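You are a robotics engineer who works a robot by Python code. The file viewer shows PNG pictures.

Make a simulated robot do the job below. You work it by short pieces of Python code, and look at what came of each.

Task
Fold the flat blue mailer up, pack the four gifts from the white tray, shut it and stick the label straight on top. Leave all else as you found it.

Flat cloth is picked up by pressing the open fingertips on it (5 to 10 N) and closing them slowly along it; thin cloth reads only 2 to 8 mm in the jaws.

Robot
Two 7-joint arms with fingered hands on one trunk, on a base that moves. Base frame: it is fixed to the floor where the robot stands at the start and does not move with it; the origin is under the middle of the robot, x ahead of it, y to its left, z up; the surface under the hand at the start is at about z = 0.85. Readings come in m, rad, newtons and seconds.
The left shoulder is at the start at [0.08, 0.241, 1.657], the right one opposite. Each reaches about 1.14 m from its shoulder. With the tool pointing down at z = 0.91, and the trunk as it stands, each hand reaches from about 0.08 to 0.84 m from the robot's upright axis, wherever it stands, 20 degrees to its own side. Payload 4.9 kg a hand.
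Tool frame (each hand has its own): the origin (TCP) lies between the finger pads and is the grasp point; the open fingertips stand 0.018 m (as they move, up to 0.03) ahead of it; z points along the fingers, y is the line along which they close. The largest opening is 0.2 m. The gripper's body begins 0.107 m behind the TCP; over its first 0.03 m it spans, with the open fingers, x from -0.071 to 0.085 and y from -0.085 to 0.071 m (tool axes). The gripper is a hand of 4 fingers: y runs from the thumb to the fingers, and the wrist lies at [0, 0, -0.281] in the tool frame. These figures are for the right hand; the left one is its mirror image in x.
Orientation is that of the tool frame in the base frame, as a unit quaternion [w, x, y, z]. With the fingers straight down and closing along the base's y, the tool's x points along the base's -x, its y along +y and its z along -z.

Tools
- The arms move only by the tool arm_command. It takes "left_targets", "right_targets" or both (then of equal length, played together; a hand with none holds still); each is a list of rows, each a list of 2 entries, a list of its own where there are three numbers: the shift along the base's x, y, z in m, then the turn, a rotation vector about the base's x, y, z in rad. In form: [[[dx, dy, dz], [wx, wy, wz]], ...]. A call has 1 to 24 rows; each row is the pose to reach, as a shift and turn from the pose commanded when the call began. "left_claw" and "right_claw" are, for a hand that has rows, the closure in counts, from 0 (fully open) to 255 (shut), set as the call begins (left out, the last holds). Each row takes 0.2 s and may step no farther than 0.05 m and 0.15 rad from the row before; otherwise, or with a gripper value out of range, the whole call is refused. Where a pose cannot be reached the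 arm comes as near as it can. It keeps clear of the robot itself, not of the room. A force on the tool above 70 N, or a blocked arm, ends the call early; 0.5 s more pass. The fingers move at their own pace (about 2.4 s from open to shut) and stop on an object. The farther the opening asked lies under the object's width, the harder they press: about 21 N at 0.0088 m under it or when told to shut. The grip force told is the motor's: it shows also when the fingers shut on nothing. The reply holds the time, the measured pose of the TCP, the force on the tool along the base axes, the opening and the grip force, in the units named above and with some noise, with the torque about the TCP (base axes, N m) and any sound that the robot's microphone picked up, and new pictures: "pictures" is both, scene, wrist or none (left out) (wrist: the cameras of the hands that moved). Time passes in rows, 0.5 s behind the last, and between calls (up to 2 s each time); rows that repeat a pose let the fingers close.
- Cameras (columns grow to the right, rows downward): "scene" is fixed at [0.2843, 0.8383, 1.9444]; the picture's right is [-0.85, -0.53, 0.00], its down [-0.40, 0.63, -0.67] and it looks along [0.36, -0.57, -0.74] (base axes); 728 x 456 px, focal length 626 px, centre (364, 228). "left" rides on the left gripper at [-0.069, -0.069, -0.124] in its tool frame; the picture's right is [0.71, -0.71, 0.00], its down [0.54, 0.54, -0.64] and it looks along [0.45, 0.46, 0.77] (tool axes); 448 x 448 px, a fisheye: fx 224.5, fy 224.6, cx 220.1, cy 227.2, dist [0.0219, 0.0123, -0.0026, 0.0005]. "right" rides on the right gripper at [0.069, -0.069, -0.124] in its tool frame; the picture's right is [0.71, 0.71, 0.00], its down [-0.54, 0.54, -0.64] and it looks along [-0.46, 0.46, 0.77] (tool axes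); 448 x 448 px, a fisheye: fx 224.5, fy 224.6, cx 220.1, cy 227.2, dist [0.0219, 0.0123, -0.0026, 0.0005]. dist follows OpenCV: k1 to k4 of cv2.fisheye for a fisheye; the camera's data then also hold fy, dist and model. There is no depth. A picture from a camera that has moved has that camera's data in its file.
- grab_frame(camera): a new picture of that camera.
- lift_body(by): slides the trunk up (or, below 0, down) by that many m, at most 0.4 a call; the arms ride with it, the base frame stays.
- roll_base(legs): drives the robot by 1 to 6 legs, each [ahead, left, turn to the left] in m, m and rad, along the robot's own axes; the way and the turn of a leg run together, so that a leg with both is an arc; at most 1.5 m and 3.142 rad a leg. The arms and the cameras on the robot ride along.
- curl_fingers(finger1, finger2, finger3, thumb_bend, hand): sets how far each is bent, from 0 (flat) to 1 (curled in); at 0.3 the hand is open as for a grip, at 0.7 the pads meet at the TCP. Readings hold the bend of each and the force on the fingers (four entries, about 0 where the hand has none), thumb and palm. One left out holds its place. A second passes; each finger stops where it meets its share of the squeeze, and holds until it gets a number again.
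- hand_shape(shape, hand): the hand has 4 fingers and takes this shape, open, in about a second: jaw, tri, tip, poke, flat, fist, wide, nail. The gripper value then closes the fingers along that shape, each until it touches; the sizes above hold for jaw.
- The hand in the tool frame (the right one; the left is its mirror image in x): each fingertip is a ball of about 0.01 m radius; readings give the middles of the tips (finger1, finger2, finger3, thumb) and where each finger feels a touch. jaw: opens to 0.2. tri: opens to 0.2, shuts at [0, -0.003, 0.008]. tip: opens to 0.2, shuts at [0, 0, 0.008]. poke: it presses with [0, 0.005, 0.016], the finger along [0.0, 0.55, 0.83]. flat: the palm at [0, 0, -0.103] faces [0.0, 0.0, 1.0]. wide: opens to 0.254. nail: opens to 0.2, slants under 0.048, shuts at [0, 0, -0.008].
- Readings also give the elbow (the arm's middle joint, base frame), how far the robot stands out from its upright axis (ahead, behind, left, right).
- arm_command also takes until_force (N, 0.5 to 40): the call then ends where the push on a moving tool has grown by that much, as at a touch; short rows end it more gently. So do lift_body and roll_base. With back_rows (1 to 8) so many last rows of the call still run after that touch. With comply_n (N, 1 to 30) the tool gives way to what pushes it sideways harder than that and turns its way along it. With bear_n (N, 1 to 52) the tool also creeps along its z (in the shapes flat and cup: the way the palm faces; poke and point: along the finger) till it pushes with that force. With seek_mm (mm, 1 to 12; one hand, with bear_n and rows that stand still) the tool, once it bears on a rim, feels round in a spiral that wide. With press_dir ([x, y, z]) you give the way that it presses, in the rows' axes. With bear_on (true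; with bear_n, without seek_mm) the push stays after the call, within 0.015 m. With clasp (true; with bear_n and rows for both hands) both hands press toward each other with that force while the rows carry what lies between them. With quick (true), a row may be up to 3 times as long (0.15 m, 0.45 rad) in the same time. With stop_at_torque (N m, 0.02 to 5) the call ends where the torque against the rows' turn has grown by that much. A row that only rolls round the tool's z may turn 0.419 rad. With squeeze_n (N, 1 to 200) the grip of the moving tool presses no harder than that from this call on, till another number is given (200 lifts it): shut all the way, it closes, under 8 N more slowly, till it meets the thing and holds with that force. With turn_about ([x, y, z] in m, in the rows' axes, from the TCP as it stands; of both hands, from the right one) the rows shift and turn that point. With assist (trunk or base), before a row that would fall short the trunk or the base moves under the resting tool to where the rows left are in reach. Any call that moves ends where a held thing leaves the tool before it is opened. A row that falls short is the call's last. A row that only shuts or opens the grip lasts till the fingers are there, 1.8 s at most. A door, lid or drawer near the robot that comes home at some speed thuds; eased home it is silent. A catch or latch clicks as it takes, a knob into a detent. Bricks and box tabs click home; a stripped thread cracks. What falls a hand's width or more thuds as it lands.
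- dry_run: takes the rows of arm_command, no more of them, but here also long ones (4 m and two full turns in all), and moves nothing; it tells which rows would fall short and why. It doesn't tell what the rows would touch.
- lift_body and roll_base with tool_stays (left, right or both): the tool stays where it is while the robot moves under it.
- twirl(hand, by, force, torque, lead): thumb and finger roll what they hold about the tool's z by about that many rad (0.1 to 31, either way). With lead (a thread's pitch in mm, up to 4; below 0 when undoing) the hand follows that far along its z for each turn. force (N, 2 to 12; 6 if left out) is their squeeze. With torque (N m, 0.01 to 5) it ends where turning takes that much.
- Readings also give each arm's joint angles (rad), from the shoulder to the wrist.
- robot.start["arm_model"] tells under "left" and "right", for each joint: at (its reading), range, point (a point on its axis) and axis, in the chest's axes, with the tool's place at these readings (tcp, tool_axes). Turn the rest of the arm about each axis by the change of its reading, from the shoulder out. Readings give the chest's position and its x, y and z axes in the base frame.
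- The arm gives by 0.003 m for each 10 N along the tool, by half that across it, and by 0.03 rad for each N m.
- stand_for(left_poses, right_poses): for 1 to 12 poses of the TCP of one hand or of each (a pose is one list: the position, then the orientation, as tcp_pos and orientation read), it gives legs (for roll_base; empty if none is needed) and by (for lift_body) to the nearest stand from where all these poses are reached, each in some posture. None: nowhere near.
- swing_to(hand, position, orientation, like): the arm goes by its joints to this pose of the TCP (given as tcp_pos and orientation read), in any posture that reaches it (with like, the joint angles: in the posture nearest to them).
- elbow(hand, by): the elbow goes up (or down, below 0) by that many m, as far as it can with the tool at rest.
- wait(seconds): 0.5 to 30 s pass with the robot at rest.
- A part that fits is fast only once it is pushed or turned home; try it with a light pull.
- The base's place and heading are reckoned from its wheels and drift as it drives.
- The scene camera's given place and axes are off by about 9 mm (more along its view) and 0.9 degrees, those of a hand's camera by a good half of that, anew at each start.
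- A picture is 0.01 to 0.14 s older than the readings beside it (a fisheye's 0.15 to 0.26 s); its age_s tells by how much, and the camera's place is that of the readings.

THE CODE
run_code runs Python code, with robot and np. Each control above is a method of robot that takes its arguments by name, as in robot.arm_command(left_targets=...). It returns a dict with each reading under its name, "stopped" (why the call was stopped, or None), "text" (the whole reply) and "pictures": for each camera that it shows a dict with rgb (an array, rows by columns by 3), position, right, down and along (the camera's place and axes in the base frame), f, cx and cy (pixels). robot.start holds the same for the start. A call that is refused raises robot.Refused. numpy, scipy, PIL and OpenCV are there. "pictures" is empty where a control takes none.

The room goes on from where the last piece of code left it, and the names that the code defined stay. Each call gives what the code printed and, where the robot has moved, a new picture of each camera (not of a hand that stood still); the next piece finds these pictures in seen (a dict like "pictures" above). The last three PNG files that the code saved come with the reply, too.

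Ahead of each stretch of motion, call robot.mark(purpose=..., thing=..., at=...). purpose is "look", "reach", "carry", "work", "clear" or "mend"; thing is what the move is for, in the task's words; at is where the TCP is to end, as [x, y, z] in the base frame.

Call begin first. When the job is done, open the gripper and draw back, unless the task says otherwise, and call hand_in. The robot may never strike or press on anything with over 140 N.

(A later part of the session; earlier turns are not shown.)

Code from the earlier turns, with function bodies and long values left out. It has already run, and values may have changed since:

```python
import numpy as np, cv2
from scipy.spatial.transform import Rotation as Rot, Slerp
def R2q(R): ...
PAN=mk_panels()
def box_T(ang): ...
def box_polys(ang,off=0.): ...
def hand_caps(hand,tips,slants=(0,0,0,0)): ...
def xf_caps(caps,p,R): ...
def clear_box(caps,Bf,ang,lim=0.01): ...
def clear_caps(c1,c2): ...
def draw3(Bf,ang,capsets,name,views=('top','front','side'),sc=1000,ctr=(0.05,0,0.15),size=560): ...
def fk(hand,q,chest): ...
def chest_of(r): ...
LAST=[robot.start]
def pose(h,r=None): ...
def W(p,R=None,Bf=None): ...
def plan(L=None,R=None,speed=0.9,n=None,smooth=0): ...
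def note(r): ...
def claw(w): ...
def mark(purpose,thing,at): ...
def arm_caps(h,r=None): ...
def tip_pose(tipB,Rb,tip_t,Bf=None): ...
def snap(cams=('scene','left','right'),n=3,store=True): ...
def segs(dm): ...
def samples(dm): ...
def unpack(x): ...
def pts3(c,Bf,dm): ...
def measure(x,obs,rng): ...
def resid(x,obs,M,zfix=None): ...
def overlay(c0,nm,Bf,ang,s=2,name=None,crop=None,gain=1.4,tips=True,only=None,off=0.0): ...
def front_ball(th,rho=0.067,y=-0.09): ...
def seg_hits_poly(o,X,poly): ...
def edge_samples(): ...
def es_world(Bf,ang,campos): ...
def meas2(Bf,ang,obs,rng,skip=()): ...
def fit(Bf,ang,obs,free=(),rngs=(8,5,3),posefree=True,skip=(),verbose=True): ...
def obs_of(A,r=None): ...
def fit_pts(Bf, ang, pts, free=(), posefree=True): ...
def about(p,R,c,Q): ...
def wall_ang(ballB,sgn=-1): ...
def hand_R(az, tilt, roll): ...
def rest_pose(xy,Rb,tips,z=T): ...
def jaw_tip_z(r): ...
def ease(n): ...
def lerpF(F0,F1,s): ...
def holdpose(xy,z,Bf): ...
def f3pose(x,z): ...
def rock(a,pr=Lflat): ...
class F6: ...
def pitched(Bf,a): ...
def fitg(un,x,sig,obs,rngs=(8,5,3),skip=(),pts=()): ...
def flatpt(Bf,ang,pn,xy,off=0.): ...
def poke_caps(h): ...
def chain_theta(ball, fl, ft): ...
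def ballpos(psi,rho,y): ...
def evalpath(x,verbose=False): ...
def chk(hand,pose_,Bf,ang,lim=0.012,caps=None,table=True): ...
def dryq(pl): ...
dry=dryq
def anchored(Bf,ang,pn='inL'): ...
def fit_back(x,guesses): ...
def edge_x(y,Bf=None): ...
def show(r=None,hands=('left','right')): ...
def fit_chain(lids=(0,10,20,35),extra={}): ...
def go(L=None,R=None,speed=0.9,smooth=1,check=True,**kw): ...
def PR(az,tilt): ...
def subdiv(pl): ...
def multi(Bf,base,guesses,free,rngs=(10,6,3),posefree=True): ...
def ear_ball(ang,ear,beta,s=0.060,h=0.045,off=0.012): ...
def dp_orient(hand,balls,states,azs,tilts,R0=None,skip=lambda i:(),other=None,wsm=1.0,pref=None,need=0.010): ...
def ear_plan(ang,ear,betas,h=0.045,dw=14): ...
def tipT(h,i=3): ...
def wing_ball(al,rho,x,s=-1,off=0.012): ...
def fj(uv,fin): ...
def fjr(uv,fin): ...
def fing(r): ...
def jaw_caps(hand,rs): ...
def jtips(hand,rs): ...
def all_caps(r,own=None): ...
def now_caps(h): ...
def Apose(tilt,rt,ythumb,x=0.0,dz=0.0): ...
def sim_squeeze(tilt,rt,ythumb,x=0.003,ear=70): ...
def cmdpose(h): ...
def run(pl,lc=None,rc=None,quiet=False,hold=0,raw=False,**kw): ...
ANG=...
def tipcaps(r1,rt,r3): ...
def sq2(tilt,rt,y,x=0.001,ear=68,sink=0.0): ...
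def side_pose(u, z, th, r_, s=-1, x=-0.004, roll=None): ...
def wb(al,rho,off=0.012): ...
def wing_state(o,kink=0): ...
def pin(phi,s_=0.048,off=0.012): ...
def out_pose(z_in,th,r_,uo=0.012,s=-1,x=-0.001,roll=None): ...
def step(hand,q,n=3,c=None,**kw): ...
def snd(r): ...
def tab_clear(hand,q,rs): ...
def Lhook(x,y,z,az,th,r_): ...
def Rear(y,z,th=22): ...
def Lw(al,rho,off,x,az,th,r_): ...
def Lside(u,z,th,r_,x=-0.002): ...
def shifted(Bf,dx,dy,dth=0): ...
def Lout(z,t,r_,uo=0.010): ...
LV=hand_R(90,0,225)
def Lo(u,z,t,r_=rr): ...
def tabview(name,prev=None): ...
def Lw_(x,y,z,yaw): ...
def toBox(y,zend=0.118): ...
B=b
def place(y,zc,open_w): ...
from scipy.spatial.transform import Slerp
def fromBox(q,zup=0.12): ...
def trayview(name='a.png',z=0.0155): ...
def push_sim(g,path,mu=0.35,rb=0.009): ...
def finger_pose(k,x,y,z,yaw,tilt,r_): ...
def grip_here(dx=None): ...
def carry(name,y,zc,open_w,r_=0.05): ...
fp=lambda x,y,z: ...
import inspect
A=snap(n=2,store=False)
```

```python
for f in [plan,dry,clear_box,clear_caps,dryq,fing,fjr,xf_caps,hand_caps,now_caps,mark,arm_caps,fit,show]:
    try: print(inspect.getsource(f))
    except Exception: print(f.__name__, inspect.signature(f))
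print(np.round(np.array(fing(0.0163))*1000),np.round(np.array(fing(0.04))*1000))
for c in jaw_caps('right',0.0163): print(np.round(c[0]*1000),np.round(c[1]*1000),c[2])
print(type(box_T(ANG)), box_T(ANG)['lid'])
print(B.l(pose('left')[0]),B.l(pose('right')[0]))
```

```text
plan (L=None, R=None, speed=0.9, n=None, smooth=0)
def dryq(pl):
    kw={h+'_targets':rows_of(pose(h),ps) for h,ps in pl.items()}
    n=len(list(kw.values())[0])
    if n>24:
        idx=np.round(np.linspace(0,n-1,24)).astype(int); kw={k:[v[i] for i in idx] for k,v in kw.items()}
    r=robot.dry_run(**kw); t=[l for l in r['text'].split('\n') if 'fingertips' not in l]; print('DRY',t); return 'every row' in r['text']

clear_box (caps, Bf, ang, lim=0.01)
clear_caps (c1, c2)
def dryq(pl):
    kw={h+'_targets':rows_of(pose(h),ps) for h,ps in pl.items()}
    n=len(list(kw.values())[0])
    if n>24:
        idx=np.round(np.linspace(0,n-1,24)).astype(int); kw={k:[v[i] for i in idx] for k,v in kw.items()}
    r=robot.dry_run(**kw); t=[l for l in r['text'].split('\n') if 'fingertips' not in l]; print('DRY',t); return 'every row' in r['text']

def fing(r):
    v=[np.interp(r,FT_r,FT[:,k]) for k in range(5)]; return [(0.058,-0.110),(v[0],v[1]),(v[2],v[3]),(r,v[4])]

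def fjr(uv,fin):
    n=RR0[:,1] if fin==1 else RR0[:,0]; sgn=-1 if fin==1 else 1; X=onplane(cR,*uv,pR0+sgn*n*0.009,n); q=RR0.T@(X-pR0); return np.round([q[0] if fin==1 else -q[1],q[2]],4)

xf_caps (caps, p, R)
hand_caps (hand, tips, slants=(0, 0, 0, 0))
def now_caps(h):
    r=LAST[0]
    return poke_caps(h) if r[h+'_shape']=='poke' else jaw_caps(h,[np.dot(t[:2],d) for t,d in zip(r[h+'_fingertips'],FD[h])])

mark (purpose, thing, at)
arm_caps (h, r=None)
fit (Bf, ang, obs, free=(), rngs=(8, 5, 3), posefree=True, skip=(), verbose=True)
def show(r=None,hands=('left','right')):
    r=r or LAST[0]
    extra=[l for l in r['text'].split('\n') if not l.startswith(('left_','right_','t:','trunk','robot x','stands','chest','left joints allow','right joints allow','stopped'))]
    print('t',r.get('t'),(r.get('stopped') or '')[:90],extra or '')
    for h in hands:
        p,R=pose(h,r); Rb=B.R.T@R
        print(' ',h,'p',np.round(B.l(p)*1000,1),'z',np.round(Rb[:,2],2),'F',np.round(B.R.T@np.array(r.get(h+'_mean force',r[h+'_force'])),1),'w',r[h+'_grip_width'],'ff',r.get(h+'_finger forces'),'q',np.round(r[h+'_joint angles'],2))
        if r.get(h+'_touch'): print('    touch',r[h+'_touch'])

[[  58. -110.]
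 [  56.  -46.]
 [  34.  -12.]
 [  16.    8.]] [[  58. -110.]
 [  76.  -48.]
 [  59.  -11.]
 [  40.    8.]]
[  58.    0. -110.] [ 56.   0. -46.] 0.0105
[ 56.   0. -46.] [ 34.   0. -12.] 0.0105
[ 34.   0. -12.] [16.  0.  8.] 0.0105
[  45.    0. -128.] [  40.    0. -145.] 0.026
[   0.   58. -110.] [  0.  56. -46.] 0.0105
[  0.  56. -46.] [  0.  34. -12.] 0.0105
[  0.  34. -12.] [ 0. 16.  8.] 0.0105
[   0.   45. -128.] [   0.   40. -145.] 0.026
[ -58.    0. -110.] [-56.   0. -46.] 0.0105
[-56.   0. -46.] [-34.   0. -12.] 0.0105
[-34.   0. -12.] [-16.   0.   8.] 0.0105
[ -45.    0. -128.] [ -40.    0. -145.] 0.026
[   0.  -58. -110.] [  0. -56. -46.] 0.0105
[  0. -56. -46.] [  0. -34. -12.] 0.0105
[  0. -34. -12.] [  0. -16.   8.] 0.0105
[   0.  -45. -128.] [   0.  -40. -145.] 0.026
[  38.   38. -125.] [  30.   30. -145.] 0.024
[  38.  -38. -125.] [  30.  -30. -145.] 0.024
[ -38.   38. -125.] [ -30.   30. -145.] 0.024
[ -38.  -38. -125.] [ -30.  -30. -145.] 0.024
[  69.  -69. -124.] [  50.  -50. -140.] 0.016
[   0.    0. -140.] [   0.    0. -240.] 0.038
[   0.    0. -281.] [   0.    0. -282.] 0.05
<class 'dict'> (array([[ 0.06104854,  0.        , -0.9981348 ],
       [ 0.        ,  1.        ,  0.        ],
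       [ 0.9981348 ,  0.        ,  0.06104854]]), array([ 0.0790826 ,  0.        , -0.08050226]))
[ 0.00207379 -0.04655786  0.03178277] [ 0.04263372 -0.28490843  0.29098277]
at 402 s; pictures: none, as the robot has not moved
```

```python
def LA(gam,psi,phi=0,base=None):
    a=dict(base or ANG); a['lid']=gam+90-a['back']; a['dustL']=a['dustR']=psi; a['tuck']=phi; return a
def flap_pose(hand,ang,s,w,beta=0,back=0,Bf=None):
    sg=1 if hand=='left' else -1; k='dustL' if sg>0 else 'dustR'
    a0=LA(0,0); R0,t0=box_T(a0)[k]; Rm,t=box_T(ang)[k]
    Rb=hand_R(90*sg,beta,135 if sg>0 else 45)
    Rb=Rm@R0.T@Rb
    tip=Rm@np.array([0.162+s,sg*(0.12+w),0])+t
    return W(tip-Rb@np.array([0,0,0.008+back]),Rb,Bf or B)
for s,w,beta in [(0.118,0.052,0),(0.118,0.052,8),(0.115,0.05,12),(0.12,0.052,15)]:
    print('---',s,w,beta)
    for gam,psi in [(-3.5,0),(0,45),(5,97),(30,97),(45,97),(55,97),(60,95)]:
        a=LA(gam,psi); q=flap_pose('right',a,s,w,beta); ql=flap_pose('left',a,s,w,beta)
        c=chk('right',q,B,a,lim=0.02,caps=jaw_caps('right',0.0163))
        print(gam,psi,np.round(B.l(q[0])*1000),{k:(round(v[0]*1000),v[1]) for k,v in c.items()}, 'hh',np.round(clear_caps(xf_caps(jaw_caps('right',0.0163),*q),xf_caps(jaw_caps('left',0.0163),*ql)),3) if gam==55 else '')
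```

```text
--- 0.118 0.052 0
-3.5 0 [  97. -172.  207.] {'tuck': (-1200, 18), 'dustR': (-500, 14)} hh 
0 45 [  52. -157.  207.] {'tuck': (-800, 18), 'dustR': (-500, 14)} hh 
5 97 [  27. -114.  202.] {'lid': (100, 5), 'tuck': (-6000, 4), 'dustR': (-500, 2)} hh 
30 97 [ -19. -114.  165.] {'lid': (100, 5), 'tuck': (-6000, 4), 'dustR': (-500, 14)} hh 
45 97 [ -37. -114.  134.] {'lid': (100, 5), 'tuck': (-6000, 4), 'dustR': (-500, 14)} hh 
55 97 [ -44. -114.  111.] {'front': (7400, 13), 'lid': (100, 5), 'tuck': (-6000, 4), 'earFR': (6400, 14), 'outR': (400, 14), 'topR': (400, 14), 'inR': (600, 14), 'dustR': (-500, 2)} hh [72.6 16.  18. ]
60 95 [ -46. -115.   99.] {'front': (-4700, 1), 'lid': (1300, 5), 'tuck': (-4600, 4), 'earFR': (-5200, 14), 'outR': (-11200, 14), 'topR': (-11500, 14), 'inR': (-8900, 14), 'dustR': (-500, 14)} hh 
--- 0.118 0.052 8
-3.5 0 [  97. -173.  207.] {'tuck': (16900, 18), 'dustR': (-500, 14)} hh 
0 45 [  51. -158.  207.] {'tuck': (15100, 18), 'dustR': (-500, 10)} hh 
5 97 [  25. -114.  202.] {'lid': (8000, 5), 'tuck': (3200, 4), 'dustR': (-500, 10)} hh 
30 97 [ -20. -114.  164.] {'lid': (8000, 5), 'tuck': (3200, 4), 'dustR': (-500, 2)} hh 
45 97 [ -37. -114.  133.] {'lid': (8000, 5), 'tuck': (3200, 4), 'dustR': (-500, 10)} hh 
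55 97 [ -44. -114.  110.] {'front': (3200, 13), 'lid': (8000, 5), 'tuck': (3200, 4), 'earFR': (3200, 13), 'outR': (-3100, 13), 'topR': (-3100, 13), 'inR': (-600, 14), 'dustR': (-500, 14)} hh [68.1 16.  18. ]
60 95 [ -47. -115.   98.] {'front': (-11100, 1), 'lid': (9200, 5), 'tuck': (4700, 4), 'earFR': (-6800, 14), 'outR': (-11300, 14), 'topR': (-11700, 14), 'inR': (-9000, 14), 'dustR': (-500, 2)} hh 
--- 0.115 0.05 12
-3.5 0 [  96. -172.  204.] {'dustR': (-500, 6)} hh 
0 45 [  52. -157.  204.] {'dustR': (-500, 2)} hh 
5 97 [  27. -114.  199.] {'lid': (9000, 5), 'tuck': (5400, 4), 'dustR': (-500, 14)} hh 
30 97 [ -17. -114.  162.] {'lid': (9000, 5), 'tuck': (5400, 4), 'dustR': (-500, 2)} hh 
45 97 [ -34. -114.  132.] {'lid': (9000, 5), 'tuck': (5400, 4), 'dustR': (-500, 10)} hh 
55 97 [ -41. -114.  110.] {'front': (1600, 1), 'lid': (9000, 5), 'tuck': (5400, 4), 'earFR': (1600, 13), 'outR': (-4900, 13), 'topR': (-4900, 13), 'inR': (-1400, 14), 'dustR': (-500, 10)} hh [66.4 16.  18. ]
60 95 [ -43. -115.   98.] {'front': (-10000, 1), 'lid': (10300, 5), 'tuck': (6900, 4), 'earFR': (-7200, 14), 'outR': (-11200, 14), 'topR': (-11700, 14), 'inR': (-8800, 14), 'dustR': (-500, 6)} hh 
--- 0.12 0.052 15
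-3.5 0 [  97. -174.  209.] {'dustR': (-500, 14)} hh 
0 45 [  51. -158.  209.] {'dustR': (-500, 10)} hh 
5 97 [  24. -113.  204.] {'lid': (14800, 5), 'tuck': (10600, 4), 'dustR': (-500, 2)} hh 
30 97 [ -21. -113.  165.] {'lid': (14800, 5), 'tuck': (10600, 4), 'dustR': (-500, 2)} hh 
45 97 [ -39. -113.  134.] {'lid': (14800, 5), 'tuck': (10600, 4), 'dustR': (-500, 10)} hh 
55 97 [ -46. -113.  110.] {'front': (300, 1), 'lid': (14800, 5), 'tuck': (10600, 4), 'earFR': (1100, 13), 'outR': (-5200, 13), 'topR': (-5200, 13), 'inR': (-1100, 14), 'dustR': (-500, 10)} hh [64.3 16.  18. ]
60 95 [ -49. -115.   98.] {'front': (-11800, 1), 'lid': (16000, 5), 'tuck': (12100, 4), 'earFR': (-7400, 14), 'outR': (-11400, 14), 'topR': (-11100, 14), 'inR': (-8900, 14), 'dustR': (-500, 10)} hh
at 402 s; pictures: none, as the robot has not moved
```

```python
ANG.setdefault('dustR',0)
b_,a_=multi(B,ANG,[{}],('lid','tuck','dustL','dustR'),rngs=(5,3,2),posefree=True)
S0,W0,BE=0.120,0.052,10
a0=dict(ANG)
qL=flap_pose('left',a0,S0,W0,BE); qR=flap_pose('right',a0,S0,W0,BE)
pL=flap_pose('left',a0,S0,W0,BE,back=0.05); pR=flap_pose('right',a0,S0,W0,BE,back=0.05)
print(B.l(pL[0]),B.l(pR[0]))
sl=Slerp([0,1],Rot.from_matrix([LV,B.R.T@pL[1]]))
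pb=B.l(pose('left')[0])
Lw_=[W([pb[0],pb[1],0.075],LV),W([-0.004,-0.03,0.125],LV),W([-0.015,0.08,0.20],sl(0.35).as_matrix()),W([-0.005,0.20,0.262],sl(0.75).as_matrix()),W([0.06,0.215,0.272],sl(0.95).as_matrix()),pL]
Rw_=[W([0.085,-0.22,0.28],B.R.T@pR[1]),pR]
pl=plan(L=Lw_,R=Rw_,speed=0.8,smooth=1)
print(len(pl['left']),dry(pl))
for i in range(len(pl['left'])):
    print(i,np.round(B.l(pl['left'][i][0])*1000),{k:(round(v[0]),v[1]) for k,v in chk('left',pl['left'][i],B,a0,lim=0.02,caps=jaw_caps('left',0.054),table=False).items()},{k:(round(v[0]),v[1]) for k,v in chk('right',pl['right'][i],B,a0,lim=0.02,caps=jaw_caps('right',0.035)).items()})
seq=[LA(-3.5+8.5*t,97*t) for t in np.linspace(0,1,7)]+[LA(g,97) for g in (20,35,50)]
full={h:pl[h][::2]+[pl[h][-1]]+[flap_pose(h,a,S0,W0,BE) for a in seq] for h in('left','right')}
print(len(full['left'])); dryq(full)
```

```text
n 342 [ 552.6 -147.7] -11.2 {'front': 89.0, 'lid': 0.5, 'tuck': 4.5, 'back': 85.0, 'earBR': 90.0, 'earFR': 90.0, 'topR': 90.0, 'inR': 90.0, 'outR': 90.0, 'earBL': 90.0, 'earFL': 90.0, 'dustL': 2.8, 'outL': 90.0, 'inL': 90.0, 'topL': 90.0, 'dustR': 5.1}
[0.09762308 0.18203378 0.25811631] [ 0.09978531 -0.18207159  0.25798406]
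DRY ['every row is in reach']
16 True
0 [  1. -44.  71.] {'lid': (16, 16), 'topR': (16, 1), 'inR': (16, 1)} {}
1 [ -2. -33. 106.] {} {}
2 [ -5. -15. 132.] {} {}
3 [ -8.   8. 151.] {} {}
4 [-10.  33. 168.] {} {}
5 [-13.  57. 184.] {} {}
6 [-14.  81. 200.] {} {}
7 [-13. 105. 213.] {'tuck': (19, 8)} {}
8 [-11. 128. 225.] {} {}
9 [ -9. 151. 237.] {} {}
10 [ -7. 174. 249.] {} {}
11 [ -0. 194. 259.] {} {}
12 [ 18. 205. 265.] {} {}
13 [ 43. 209. 268.] {} {}
14 [ 69. 202. 266.] {} {}
15 [ 98. 182. 258.] {} {}
19
DRY ['right hand would fall short: row 19 (row 19: joint 3 at its end (1 is at the shoulder); short by 0.036 m and 0.262 rad; another posture of the arm reaches the last pose; with assist the robot looks for a place from which the rows are in reach)']
at 402 s; pictures: scene
```

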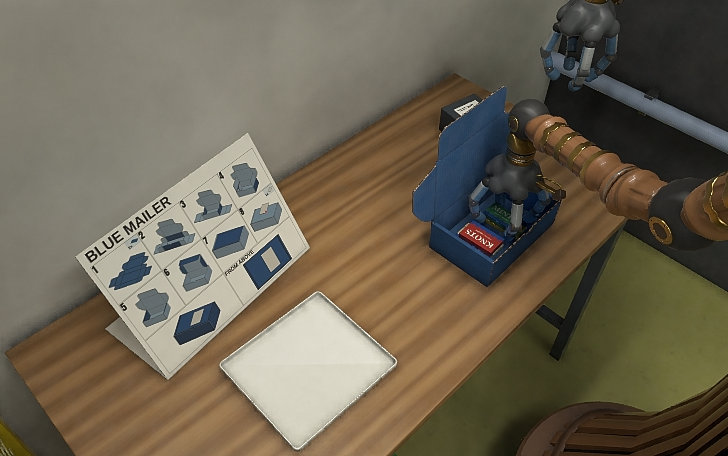

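```python
r=LAST[0]
for h in('left','right'):
    print(h,np.round(r[h+'_joint angles'],2),np.round(r[h+'_elbow'],3) if h+'_elbow' in r else None)
    am=robot.start['arm_model'][h]
    print([np.round(j['range'],2).tolist() for j in am['joints']] if isinstance(am,dict) and 'joints' in am else am)
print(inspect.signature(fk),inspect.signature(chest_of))
print(r['text'])
```

```text
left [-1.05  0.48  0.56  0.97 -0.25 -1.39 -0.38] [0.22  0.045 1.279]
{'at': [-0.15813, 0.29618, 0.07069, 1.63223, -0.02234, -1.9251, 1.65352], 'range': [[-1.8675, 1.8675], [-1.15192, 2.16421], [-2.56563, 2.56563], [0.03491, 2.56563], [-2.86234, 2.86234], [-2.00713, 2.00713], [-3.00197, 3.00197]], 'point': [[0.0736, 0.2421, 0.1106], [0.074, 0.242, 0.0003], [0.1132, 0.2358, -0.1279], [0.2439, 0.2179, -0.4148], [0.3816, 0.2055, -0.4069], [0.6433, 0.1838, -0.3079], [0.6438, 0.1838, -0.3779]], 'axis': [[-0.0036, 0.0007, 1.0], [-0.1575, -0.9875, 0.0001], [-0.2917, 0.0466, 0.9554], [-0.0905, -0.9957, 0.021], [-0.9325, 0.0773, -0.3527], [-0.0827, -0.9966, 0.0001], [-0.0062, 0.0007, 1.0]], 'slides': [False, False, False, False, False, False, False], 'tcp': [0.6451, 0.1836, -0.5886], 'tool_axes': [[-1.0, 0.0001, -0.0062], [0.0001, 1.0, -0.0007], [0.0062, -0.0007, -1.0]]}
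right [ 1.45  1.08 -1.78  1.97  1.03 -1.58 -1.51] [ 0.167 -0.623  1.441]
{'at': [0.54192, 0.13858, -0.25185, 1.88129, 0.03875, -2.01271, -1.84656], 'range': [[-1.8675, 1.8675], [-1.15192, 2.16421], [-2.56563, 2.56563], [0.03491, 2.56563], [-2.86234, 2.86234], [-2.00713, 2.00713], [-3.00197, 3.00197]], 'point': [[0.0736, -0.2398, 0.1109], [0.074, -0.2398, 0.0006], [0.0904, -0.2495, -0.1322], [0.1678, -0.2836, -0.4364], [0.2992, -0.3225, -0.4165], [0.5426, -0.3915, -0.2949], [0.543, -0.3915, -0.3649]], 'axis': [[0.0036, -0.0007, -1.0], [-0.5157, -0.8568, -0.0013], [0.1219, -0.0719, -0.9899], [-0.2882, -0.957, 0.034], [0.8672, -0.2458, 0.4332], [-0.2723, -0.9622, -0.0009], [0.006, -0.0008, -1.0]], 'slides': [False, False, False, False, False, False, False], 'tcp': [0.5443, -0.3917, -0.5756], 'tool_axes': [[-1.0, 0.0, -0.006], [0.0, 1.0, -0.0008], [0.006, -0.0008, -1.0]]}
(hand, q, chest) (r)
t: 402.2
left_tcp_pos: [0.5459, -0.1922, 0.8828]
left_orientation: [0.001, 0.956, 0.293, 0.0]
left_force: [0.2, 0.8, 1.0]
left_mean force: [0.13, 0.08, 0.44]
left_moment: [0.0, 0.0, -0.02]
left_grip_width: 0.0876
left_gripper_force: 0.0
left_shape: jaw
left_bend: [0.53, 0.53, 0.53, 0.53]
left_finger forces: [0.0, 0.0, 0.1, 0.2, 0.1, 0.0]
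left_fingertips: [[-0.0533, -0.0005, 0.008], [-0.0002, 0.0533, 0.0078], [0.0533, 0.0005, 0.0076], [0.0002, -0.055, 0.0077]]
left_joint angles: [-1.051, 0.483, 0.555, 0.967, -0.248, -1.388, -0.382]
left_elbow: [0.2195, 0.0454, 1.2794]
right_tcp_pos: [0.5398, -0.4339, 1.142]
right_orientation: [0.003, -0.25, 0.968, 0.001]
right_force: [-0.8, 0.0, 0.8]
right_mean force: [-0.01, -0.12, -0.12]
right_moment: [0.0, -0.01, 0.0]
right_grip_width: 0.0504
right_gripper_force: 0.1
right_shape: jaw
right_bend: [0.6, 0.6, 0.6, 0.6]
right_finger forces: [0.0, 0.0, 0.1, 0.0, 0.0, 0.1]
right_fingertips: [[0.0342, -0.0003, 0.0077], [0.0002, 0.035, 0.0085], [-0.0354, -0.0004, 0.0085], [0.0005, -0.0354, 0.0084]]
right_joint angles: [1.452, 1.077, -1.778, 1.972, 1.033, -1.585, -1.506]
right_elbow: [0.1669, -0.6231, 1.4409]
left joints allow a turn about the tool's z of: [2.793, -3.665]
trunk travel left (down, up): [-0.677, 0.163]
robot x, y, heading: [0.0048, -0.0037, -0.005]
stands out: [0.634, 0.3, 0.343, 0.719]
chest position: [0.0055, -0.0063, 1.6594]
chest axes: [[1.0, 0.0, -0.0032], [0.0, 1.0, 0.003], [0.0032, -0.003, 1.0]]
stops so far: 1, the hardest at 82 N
at 402 s; pictures: none, as the robot has not moved
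```

```python
ch=chest_of(r); o=fk('right',np.array(r['right_joint angles']),ch)
print([np.shape(x) for x in o]); print(o[0],pose('right')[0])
LIM=np.array(robot.start['arm_model']['right']['range'])
def ikstep(hand,q,tp,ch,iters=30,null=None):
    q=np.array(q,float)
    for it in range(iters):
        o=fk(hand,q,ch); e=np.r_[tp[0]-o[0],0.3*Rot.from_matrix(tp[1]@o[1].T).as_rotvec()]
        if np.linalg.norm(e)<2e-5: break
        J=jac(hand,q,ch,o); dq=J.T@np.linalg.solve(J@J.T+1e-5*np.eye(6),e); q=q+dq*min(1,0.3/np.abs(dq).max())
    return q,np.linalg.norm(e)
def jac(hand,q,ch,o=None):
    o=o or fk(hand,q,ch); J=np.zeros((6,7))
    for k in range(7):
        d=np.zeros(7); d[k]=1e-4; o2=fk(hand,q+d,ch); J[:,k]=np.r_[o2[0]-o[0],0.3*Rot.from_matrix(o2[1]@o[1].T).as_rotvec()]/1e-4
    return J
def nullfam(hand,q,tp,ch,n=14,ds=0.2):
    out=[q]
    for sg in(1,-1):
        qq=q.copy(); prev=None
        for i in range(n):
            v=np.linalg.svd(jac(hand,qq,ch))[2][-1]
            v=v*(np.sign(v@prev) if prev is not None else sg*np.sign(v[2])); prev=v
            qq,e=ikstep(hand,qq+ds*v,tp,ch)
            out=out+[qq] if sg>0 else [qq]+out
    return out
q=np.array(r['right_joint angles'])
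for tp in full['right']:
    q,e=ikstep('right',q,tp,ch); print(np.round(B.l(tp[0])*1000),np.round(q,2))
q=np.array(r['left_joint angles'])
for tp in full['left']:
    q,e=ikstep('left',q,tp,ch); print(np.round(B.l(tp[0])*1000),np.round(q,2))
```

```text
[(3,), (3, 3), (7, 3)]
[ 0.53561905 -0.43608987  1.14531598] [ 0.5398 -0.4339  1.142 ]
[  47. -278.  290.] [ 1.43  1.07 -1.77  1.94  1.05 -1.57 -1.52]
[  55. -266.  288.] [ 1.4   1.06 -1.75  1.91  1.08 -1.56 -1.55]
[  64. -253.  286.] [ 1.37  1.05 -1.73  1.87  1.11 -1.55 -1.58]
[  72. -240.  283.] [ 1.34  1.04 -1.71  1.84  1.14 -1.54 -1.61]
[  81. -227.  281.] [ 1.31  1.03 -1.69  1.8   1.17 -1.53 -1.64]
[  87. -214.  276.] [ 1.28  1.02 -1.68  1.77  1.18 -1.52 -1.65]
[  92. -201.  269.] [ 1.25  1.01 -1.68  1.75  1.17 -1.51 -1.64]
[  97. -188.  262.] [ 1.22  1.   -1.68  1.72  1.16 -1.5  -1.63]
[ 100. -182.  258.] [ 1.2   0.99 -1.68  1.71  1.15 -1.49 -1.62]
[  97. -173.  209.] [ 1.19  0.94 -1.72  1.64  1.1  -1.43 -1.65]
[  79. -171.  210.] [ 1.28  0.89 -1.75  1.76  0.98 -1.43 -1.34]
[  62. -165.  209.] [ 1.36  0.82 -1.78  1.86  0.85 -1.46 -1.04]
[  47. -155.  209.] [ 1.43  0.74 -1.82  1.94  0.7  -1.5  -0.75]
[  36. -143.  207.] [ 1.49  0.65 -1.86  1.99  0.55 -1.55 -0.48]
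[  28. -129.  206.] [ 1.53  0.55 -1.89  2.02  0.39 -1.61 -0.23]
[  25. -113.  204.] [ 1.56  0.44 -1.91  2.03  0.25 -1.66 -0.  ]
[  -5. -113.  183.] [ 1.83  0.58 -2.35  2.12 -0.01 -1.36  0.21]
[ -28. -113.  156.] [ 1.96  0.66 -2.65  2.07 -0.43 -1.1   0.5 ]
[ -43. -113.  123.] [ 2.09  0.64 -2.86  1.88 -0.96 -0.92  0.89]
[  1. -44.  71.] [-1.07  0.46  0.56  1.09 -0.24 -1.49 -0.4 ]
[ -5. -15. 132.] [-1.09  0.4   0.56  1.34 -0.2  -1.67 -0.5 ]
[-10.  33. 168.] [-1.04  0.32  0.55  1.52 -0.13 -1.77 -0.79]
[-14.  81. 200.] [-0.97  0.27  0.54  1.66 -0.08 -1.86 -1.1 ]
[-11. 128. 225.] [-0.88  0.26  0.54  1.73 -0.04 -1.94 -1.41]
[ -7. 174. 249.] [-0.78  0.27  0.54  1.78 -0.01 -2.01 -1.74]
[ 18. 205. 265.] [-0.67  0.35  0.52  1.72 -0.01 -2.05 -2.06]
[ 69. 202. 266.] [-0.58  0.47  0.47  1.54 -0.04 -2.01 -2.3 ]
[ 98. 182. 258.] [-0.57  0.53  0.44  1.41 -0.05 -1.96 -2.34]
[ 97. 173. 209.] [-0.57  0.51  0.44  1.32 -0.03 -1.85 -2.36]
[ 79. 171. 210.] [-0.66  0.43  0.5   1.46 -0.03 -1.83 -2.08]
[ 62. 165. 209.] [-0.75  0.35  0.56  1.58 -0.04 -1.79 -1.78]
[ 47. 155. 209.] [-0.85  0.29  0.6   1.66 -0.05 -1.75 -1.46]
[ 36. 143. 207.] [-0.94  0.24  0.62  1.72 -0.09 -1.71 -1.12]
[ 28. 129. 206.] [-1.02  0.21  0.63  1.74 -0.14 -1.68 -0.79]
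[ 25. 113. 204.] [-1.09  0.21  0.64  1.74 -0.21 -1.65 -0.46]
[ -5. 113. 183.] [-1.24 -0.05  0.59  1.88 -0.21 -1.37 -0.21]
[-28. 113. 156.] [-1.31 -0.25  0.47  1.87 -0.43 -1.06  0.14]
[-43. 113. 123.] [-1.29 -0.32  0.32  1.71 -0.9  -0.82  0.62]
at 402 s; pictures: none, as the robot has not moved
```

```python
for h in('right','left'):
    q=np.array(r[h+'_joint angles']); qs=[]
    for tp in full[h]:
        q,e=ikstep(h,q,tp,ch); qs.append(q)
    for idx in (8,15,18):
        print(h,idx)
        for qq in nullfam(h,qs[idx],full[h][idx],ch,n=10,ds=0.35):
            ok=((qq>LIM[:,0])&(qq<LIM[:,1])).all()
            if ok: print('  ',np.round(qq,2),np.round(fk(h,qq,ch)[2][3],2))
```

```text
right 8
   [ 0.79  1.75 -2.47  1.71  1.96 -0.57 -1.61] [ 0.41 -0.55  1.71]
   [ 0.91  1.65 -2.31  1.71  1.77 -0.73 -1.53] [ 0.38 -0.58  1.67]
   [ 1.01  1.51 -2.15  1.71  1.6  -0.91 -1.5 ] [ 0.34 -0.61  1.61]
   [ 1.1   1.35 -1.99  1.71  1.45 -1.11 -1.51] [ 0.31 -0.61  1.55]
   [ 1.17  1.18 -1.83  1.71  1.3  -1.3  -1.55] [ 0.28 -0.61  1.48]
   [ 1.2   0.99 -1.68  1.71  1.15 -1.49 -1.62] [ 0.25 -0.58  1.41]
   [ 1.21  0.82 -1.51  1.71  1.   -1.66 -1.71] [ 0.23 -0.54  1.35]
   [ 1.17  0.65 -1.32  1.71  0.84 -1.8  -1.82] [ 0.23 -0.49  1.31]
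   [ 1.08  0.52 -1.12  1.71  0.69 -1.91 -1.94] [ 0.22 -0.44  1.28]
   [ 0.94  0.42 -0.88  1.71  0.55 -1.98 -2.05] [ 0.23 -0.39  1.26]
right 15
   [ 0.63  1.64 -2.55  2.03  0.73 -0.8   1.39] [ 0.46 -0.49  1.66]
   [ 0.78  1.52 -2.41  2.03  0.74 -0.94  1.19] [ 0.41 -0.54  1.61]
   [ 0.93  1.37 -2.28  2.03  0.72 -1.09  0.99] [ 0.36 -0.57  1.54]
   [ 1.06  1.2  -2.16  2.03  0.67 -1.24  0.8 ] [ 0.31 -0.59  1.48]
   [ 1.19  1.02 -2.07  2.03  0.6  -1.38  0.61] [ 0.25 -0.58  1.41]
   [ 1.31  0.82 -1.99  2.03  0.5  -1.5   0.41] [ 0.2  -0.54  1.34]
   [ 1.43  0.63 -1.93  2.03  0.38 -1.59  0.2 ] [ 0.15 -0.49  1.29]
   [ 1.56  0.44 -1.91  2.03  0.25 -1.66 -0.  ] [ 0.12 -0.42  1.25]
   [ 1.74  0.27 -1.95  2.03  0.12 -1.7  -0.19] [ 0.1  -0.36  1.22]
right 18
left 8
   [ 0.43  1.3  -1.87  1.41  1.5  -1.15 -1.51] [0.48 0.38 1.53]
   [ 0.46  1.14 -1.68  1.41  1.32 -1.32 -1.54] [0.46 0.38 1.47]
   [ 0.47  0.99 -1.49  1.41  1.15 -1.48 -1.59] [0.43 0.37 1.42]
   [ 0.43  0.84 -1.28  1.41  0.97 -1.61 -1.67] [0.41 0.34 1.37]
   [ 0.36  0.72 -1.06  1.41  0.81 -1.73 -1.76] [0.38 0.31 1.34]
   [ 0.24  0.62 -0.82  1.41  0.65 -1.81 -1.86] [0.36 0.28 1.31]
   [ 0.1   0.55 -0.57  1.41  0.5  -1.87 -1.96] [0.35 0.24 1.3 ]
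   [-0.06  0.51 -0.32  1.41  0.36 -1.91 -2.05] [0.33 0.21 1.29]
   [-0.23  0.5  -0.06  1.41  0.23 -1.94 -2.14] [0.32 0.18 1.29]
   [-0.4   0.5   0.19  1.41  0.09 -1.95 -2.24] [0.31 0.14 1.29]
   [-0.57  0.53  0.44  1.41 -0.05 -1.96 -2.34] [0.31 0.11 1.29]
   [-0.72  0.58  0.69  1.41 -0.2  -1.94 -2.45] [0.3  0.08 1.3 ]
   [-0.85  0.66  0.93  1.41 -0.37 -1.91 -2.56] [0.3  0.04 1.32]
   [-0.94  0.76  1.15  1.41 -0.55 -1.85 -2.69] [ 0.3  -0.    1.35]
   [-1.    0.89  1.36  1.41 -0.73 -1.77 -2.81] [ 0.3  -0.04  1.39]
   [-1.02  1.04  1.55  1.41 -0.92 -1.65 -2.91] [ 0.32 -0.07  1.43]
   [-1.01  1.19  1.74  1.41 -1.11 -1.51 -3.  ] [ 0.33 -0.09  1.49]
left 15
   [ 0.5   0.84 -1.73  1.74  0.58 -1.47  0.45] [0.39 0.36 1.36]
   [ 0.52  0.65 -1.57  1.74  0.43 -1.57  0.28] [0.34 0.34 1.3 ]
   [ 0.49  0.48 -1.39  1.74  0.29 -1.63  0.11] [0.29 0.3  1.27]
   [ 0.4   0.35 -1.17  1.74  0.16 -1.66 -0.03] [0.25 0.27 1.25]
   [ 0.23  0.26 -0.92  1.74  0.07 -1.68 -0.14] [0.22 0.24 1.23]
   [ 0.03  0.21 -0.66  1.74  0.   -1.68 -0.22] [0.21 0.21 1.23]
   [-0.19  0.19 -0.4   1.74 -0.05 -1.68 -0.27] [0.2  0.2  1.23]
   [-0.42  0.18 -0.14  1.74 -0.09 -1.68 -0.32] [0.19 0.18 1.23]
   [-0.64  0.18  0.12  1.74 -0.12 -1.67 -0.36] [0.18 0.17 1.23]
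   [-0.87  0.19  0.38  1.74 -0.16 -1.66 -0.4 ] [0.17 0.15 1.23]
   [-1.09  0.21  0.64  1.74 -0.21 -1.65 -0.46] [0.16 0.14 1.23]
   [-1.29  0.26  0.9   1.74 -0.27 -1.64 -0.53] [0.15 0.11 1.23]
   [-1.46  0.34  1.15  1.74 -0.35 -1.61 -0.62] [0.14 0.08 1.24]
   [-1.57  0.47  1.37  1.74 -0.47 -1.55 -0.76] [0.12 0.03 1.26]
   [-1.6   0.64  1.56  1.74 -0.6  -1.45 -0.92] [ 0.11 -0.03  1.3 ]
   [-1.58  0.83  1.72  1.74 -0.73 -1.33 -1.08] [ 0.12 -0.09  1.35]
   [-1.53  1.02  1.87  1.74 -0.84 -1.18 -1.24] [ 0.14 -0.14  1.41]
   [-1.45  1.2   2.02  1.74 -0.94 -1.01 -1.39] [ 0.17 -0.17  1.48]
   [-1.34  1.37  2.17  1.74 -1.02 -0.84 -1.53] [ 0.21 -0.18  1.55]
   [-1.22  1.52  2.33  1.74 -1.06 -0.66 -1.69] [ 0.26 -0.17  1.61]
   [-1.09  1.64  2.5   1.74 -1.07 -0.49 -1.86] [ 0.31 -0.15  1.66]
left 18
   [ 0.71 -0.63 -0.74  1.71 -0.03 -0.22 -1.12] [-0.08  0.06  1.28]
   [ 0.64 -0.6  -0.74  1.71 -0.24 -0.23 -0.85] [-0.09  0.08  1.27]
   [ 0.56 -0.56 -0.72  1.71 -0.45 -0.25 -0.59] [-0.08  0.1   1.26]
   [ 0.44 -0.51 -0.7   1.71 -0.63 -0.29 -0.33] [-0.08  0.13  1.25]
   [ 0.28 -0.45 -0.64  1.71 -0.78 -0.36 -0.09] [-0.07  0.17  1.24]
   [ 0.07 -0.39 -0.54  1.71 -0.87 -0.44  0.11] [-0.06  0.21  1.23]
   [-0.19 -0.34 -0.4   1.71 -0.91 -0.53  0.26] [-0.04  0.24  1.23]
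   [-0.46 -0.31 -0.23  1.71 -0.93 -0.61  0.37] [-0.01  0.27  1.22]
   [-0.73 -0.3  -0.05  1.71 -0.93 -0.68  0.46] [0.01 0.3  1.22]
   [-1.01 -0.3   0.14  1.71 -0.92 -0.75  0.54] [0.03 0.32 1.22]
   [-1.29 -0.32  0.32  1.71 -0.9  -0.82  0.62] [0.06 0.34 1.22]
   [-1.56 -0.36  0.48  1.71 -0.87 -0.91  0.71] [0.1  0.36 1.23]
   [-1.84 -0.43  0.62  1.71 -0.83 -1.01  0.81] [0.14 0.38 1.24]
at 402 s; pictures: none, as the robot has not moved
```

```python
h='right'; q=np.array(r[h+'_joint angles']); qs=[]
for tp in full[h]:
    q,e=ikstep(h,q,tp,ch); qs.append(q)
def follow(h,q,tps,ch,sub=4):
    out=[]; o=fk(h,q,ch); prev=(o[0],o[1])
    for tp in tps:
        s_=Slerp([0,1],Rot.from_matrix([prev[1],tp[1]]))
        for t in np.linspace(0,1,sub+1)[1:]:
            q,e=ikstep(h,q,(prev[0]+(tp[0]-prev[0])*t,s_(t).as_matrix()),ch)
        out.append(q); prev=tp
    return np.array(out)
def margin(Q): return np.round(np.minimum(Q-LIM[:,0],LIM[:,1]-Q).min(0),2)
for idx in (0,8,9):
    print('idx',idx)
    fam=nullfam(h,qs[idx],full[h][idx],ch,n=9,ds=0.35)
    for qq in fam[9:]:
        Q=follow(h,qq,full[h][idx:],ch)
        print('  ',np.round(qq,2),np.round(fk(h,qq,ch)[2][3],2),'end',np.round(Q[-1],2),'m',margin(Q).min(),margin(Q).argmin()+1)
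```

```text
idx 0
   [ 1.43  1.07 -1.77  1.94  1.05 -1.57 -1.52] [ 0.18 -0.62  1.44] end [ 2.04  0.65 -2.84  1.88 -0.95 -0.95  0.91] m -0.28 3
   [ 1.46  0.87 -1.63  1.94  0.91 -1.75 -1.64] [ 0.16 -0.58  1.37] end [ 2.15  0.63 -2.88  1.88 -0.97 -0.89  0.86] m -0.31 3
   [ 1.45  0.69 -1.49  1.94  0.75 -1.9  -1.78] [ 0.15 -0.53  1.32] end [ 2.23  0.62 -2.9   1.88 -0.98 -0.85  0.82] m -0.36 1
   [ 1.41  0.52 -1.32  1.94  0.59 -2.01 -1.93] [ 0.16 -0.47  1.28] end [ 0.67 -0.68 -0.33  1.88  0.27 -0.22 -1.22] m 0.0 6
   [ 1.3   0.4  -1.13  1.94  0.43 -2.08 -2.07] [ 0.17 -0.42  1.25] end [ 0.64 -0.67 -0.32  1.88  0.18 -0.22 -1.11] m -0.07 6
   [ 1.15  0.31 -0.9   1.94  0.3  -2.12 -2.19] [ 0.18 -0.38  1.24] end [ 0.59 -0.66 -0.31  1.88  0.06 -0.21 -0.97] m -0.11 6
   [ 0.95  0.26 -0.65  1.94  0.21 -2.14 -2.29] [ 0.18 -0.35  1.23] end [ 0.54 -0.65 -0.29  1.88 -0.09 -0.22 -0.78] m -0.13 6
   [ 0.74  0.23 -0.4   1.94  0.13 -2.15 -2.36] [ 0.19 -0.33  1.23] end [ 0.46 -0.64 -0.27  1.88 -0.28 -0.22 -0.55] m -0.14 6
   [ 0.52  0.21 -0.15  1.94  0.06 -2.15 -2.42] [ 0.2  -0.31  1.23] end [ 0.35 -0.62 -0.24  1.88 -0.5  -0.25 -0.28] m -0.15 6
   [ 0.29  0.21  0.11  1.94 -0.   -2.16 -2.48] [ 0.21 -0.29  1.23] end [ 0.18 -0.6  -0.18  1.88 -0.73 -0.32  0.04] m -0.15 6
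idx 8
   [ 1.2   0.99 -1.68  1.71  1.15 -1.49 -1.62] [ 0.25 -0.58  1.41] end [ 2.04  0.65 -2.84  1.88 -0.95 -0.95  0.91] m -0.28 3
   [ 1.21  0.82 -1.51  1.71  1.   -1.66 -1.71] [ 0.23 -0.54  1.35] end [ 2.16  0.63 -2.88  1.88 -0.97 -0.88  0.85] m -0.31 3
   [ 1.17  0.65 -1.32  1.71  0.84 -1.8  -1.82] [ 0.23 -0.49  1.31] end [ 2.24  0.62 -2.91  1.88 -0.98 -0.84  0.81] m -0.38 1
   [ 1.08  0.52 -1.12  1.71  0.69 -1.91 -1.94] [ 0.22 -0.44  1.28] end [ 0.65 -0.67 -0.33  1.88  0.22 -0.22 -1.16] m 0.1 6
   [ 0.94  0.42 -0.88  1.71  0.55 -1.98 -2.05] [ 0.23 -0.39  1.26] end [ 0.6  -0.66 -0.31  1.88  0.09 -0.22 -1.  ] m 0.03 6
   [ 0.77  0.36 -0.64  1.71  0.43 -2.03 -2.14] [ 0.23 -0.36  1.25] end [ 0.54 -0.65 -0.29  1.88 -0.08 -0.22 -0.79] m -0.02 6
   [ 0.58  0.32 -0.38  1.71  0.33 -2.06 -2.22] [ 0.24 -0.33  1.25] end [ 0.46 -0.64 -0.27  1.88 -0.29 -0.23 -0.54] m -0.05 6
   [ 0.37  0.31 -0.13  1.71  0.24 -2.07 -2.3 ] [ 0.24 -0.3   1.24] end [ 0.34 -0.62 -0.23  1.88 -0.53 -0.26 -0.25] m -0.07 6
   [ 0.17  0.31  0.13  1.71  0.15 -2.09 -2.37] [ 0.25 -0.28  1.24] end [ 0.16 -0.6  -0.17  1.88 -0.76 -0.32  0.07] m -0.08 6
   [-0.04  0.32  0.38  1.71  0.05 -2.09 -2.45] [ 0.26 -0.25  1.25] end [-0.12 -0.58 -0.06  1.88 -0.92 -0.45  0.36] m -0.09 6
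idx 9
   [ 1.19  0.94 -1.72  1.64  1.1  -1.43 -1.65] [ 0.25 -0.56  1.39] end [ 2.04  0.65 -2.84  1.88 -0.95 -0.95  0.91] m -0.28 3
   [ 1.21  0.77 -1.55  1.64  0.95 -1.59 -1.75] [ 0.23 -0.52  1.34] end [ 2.16  0.63 -2.88  1.88 -0.97 -0.88  0.85] m -0.31 3
   [ 1.18  0.61 -1.36  1.64  0.79 -1.72 -1.86] [ 0.22 -0.47  1.3 ] end [ 2.25  0.62 -2.91  1.88 -0.98 -0.84  0.81] m -0.38 1
   [ 1.09  0.47 -1.15  1.64  0.63 -1.82 -1.98] [ 0.21 -0.42  1.27] end [ 0.65 -0.67 -0.33  1.88  0.22 -0.22 -1.16] m 0.17 6
   [ 0.95  0.38 -0.91  1.64  0.5  -1.89 -2.08] [ 0.22 -0.38  1.25] end [ 0.6  -0.66 -0.31  1.88  0.09 -0.22 -1.  ] m 0.12 6
   [ 0.78  0.32 -0.66  1.64  0.39 -1.93 -2.17] [ 0.22 -0.35  1.24] end [ 0.54 -0.65 -0.29  1.88 -0.08 -0.22 -0.79] m 0.08 6
   [ 0.58  0.28 -0.4   1.64  0.3  -1.95 -2.24] [ 0.22 -0.32  1.24] end [ 0.46 -0.64 -0.27  1.88 -0.29 -0.23 -0.55] m 0.06 6
   [ 0.37  0.27 -0.14  1.64  0.22 -1.97 -2.31] [ 0.23 -0.3   1.24] end [ 0.34 -0.62 -0.23  1.88 -0.52 -0.26 -0.26] m 0.04 6
   [ 0.16  0.27  0.12  1.64  0.15 -1.98 -2.37] [ 0.23 -0.27  1.24] end [ 0.16 -0.6  -0.17  1.88 -0.75 -0.32  0.06] m 0.03 6
   [-0.05  0.28  0.38  1.64  0.07 -1.98 -2.44] [ 0.24 -0.25  1.24] end [-0.11 -0.58 -0.06  1.88 -0.92 -0.45  0.36] m 0.02 6
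at 402 s; pictures: none, as the robot has not moved
```

```python
q0=np.array(r['right_joint angles']); qt,e=ikstep('right',[1.0,0.46,-0.98,1.71,0.61,-1.95,-2.0],pR,ch); print(np.round(qt,2))
for t in np.linspace(0,1,7):
    o=fk('right',q0+(qt-q0)*t,ch); print(np.round(B.l(o[0])*1000),chk('right',(o[0],o[1]),B,a0,lim=0.03,caps=jaw_caps('right',0.035)))
mark('clear','MINTS',pL[0])
plL=plan(L=Lw_,speed=0.8,smooth=1)
print(len(plL['left']))
for i,q_ in enumerate(plL['left']):
    c=chk('left',q_,B,a0,lim=0.012,caps=jaw_caps('left',0.054),table=False)
    if c: print(i,c)
```

```text
[ 1.01  0.46 -0.98  1.71  0.6  -1.95 -2.  ]
[  39. -288.  294.] {}
[  81. -259.  309.] {}
[ 110. -235.  317.] {}
[ 127. -217.  318.] {}
[ 131. -203.  308.] {}
[ 122. -192.  288.] {}
[ 100. -182.  258.] {'dustR': (25.7, 10)}
16
at 402 s; pictures: none, as the robot has not moved
```

```python
mark('reach','left dust flap of the mailer',pL[0])
run(plL,squeeze_n=200)
mark('reach','right dust flap of the mailer',pR[0])
r=note(robot.swing_to(hand='right',position=pR[0].tolist(),orientation=list(map(float,R2q(pR[1]))),like=qt.tolist())); show(r)
A=snap(n=2,store=False)
overlay(A['scene'],'scene',B,ANG,s=3,crop=(330,0,728,320),name='a.png',only=('lid','tuck','dustL','dustR','front','back','outL','outR'))
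overlay(A['right'],'right',B,ANG,s=2,name='b.png',only=('lid','tuck','dustL','dustR','front','back','outL','outR'))
overlay(A['left'],'left',B,ANG,s=2,name='c.png',only=('lid','tuck','dustL','dustR','front','back','outL','outR'))
```

```text
t 406.7  ['stops so far: 1, the hardest at 82 N']
  left p [ 97.3 183.1 259.2] z [-0.06 -0.17 -0.98] F [ 0.1  0.1 -0.8] w 0.0876 ff [0.0, 0.1, 0.0, 0.1, 0.0, 0.1] q [-0.88  0.66  0.96  1.44 -0.39 -1.92 -2.59]
t 409.7  ['stops so far: 1, the hardest at 82 N']
  left p [ 97.6 182.9 258.8] z [-0.05 -0.17 -0.98] F [ 0.6  0.5 -0.3] w 0.0876 ff [0.1, 0.0, 0.1, 0.1, 0.0, 0.1] q [-0.88  0.66  0.96  1.44 -0.39 -1.92 -2.59]
  right p [ 100.2 -182.2  256.9] z [-0.06  0.18 -0.98] F [-0.2 -0.5 -0.7] w 0.0504 ff [0.0, 0.1, 0.0, 0.1, 0.1, 0.0] q [ 1.03  0.45 -1.    1.74  0.61 -1.96 -2.  ]
at 410 s; pictures: scene, right, left, a.png, b.png, c.png
```

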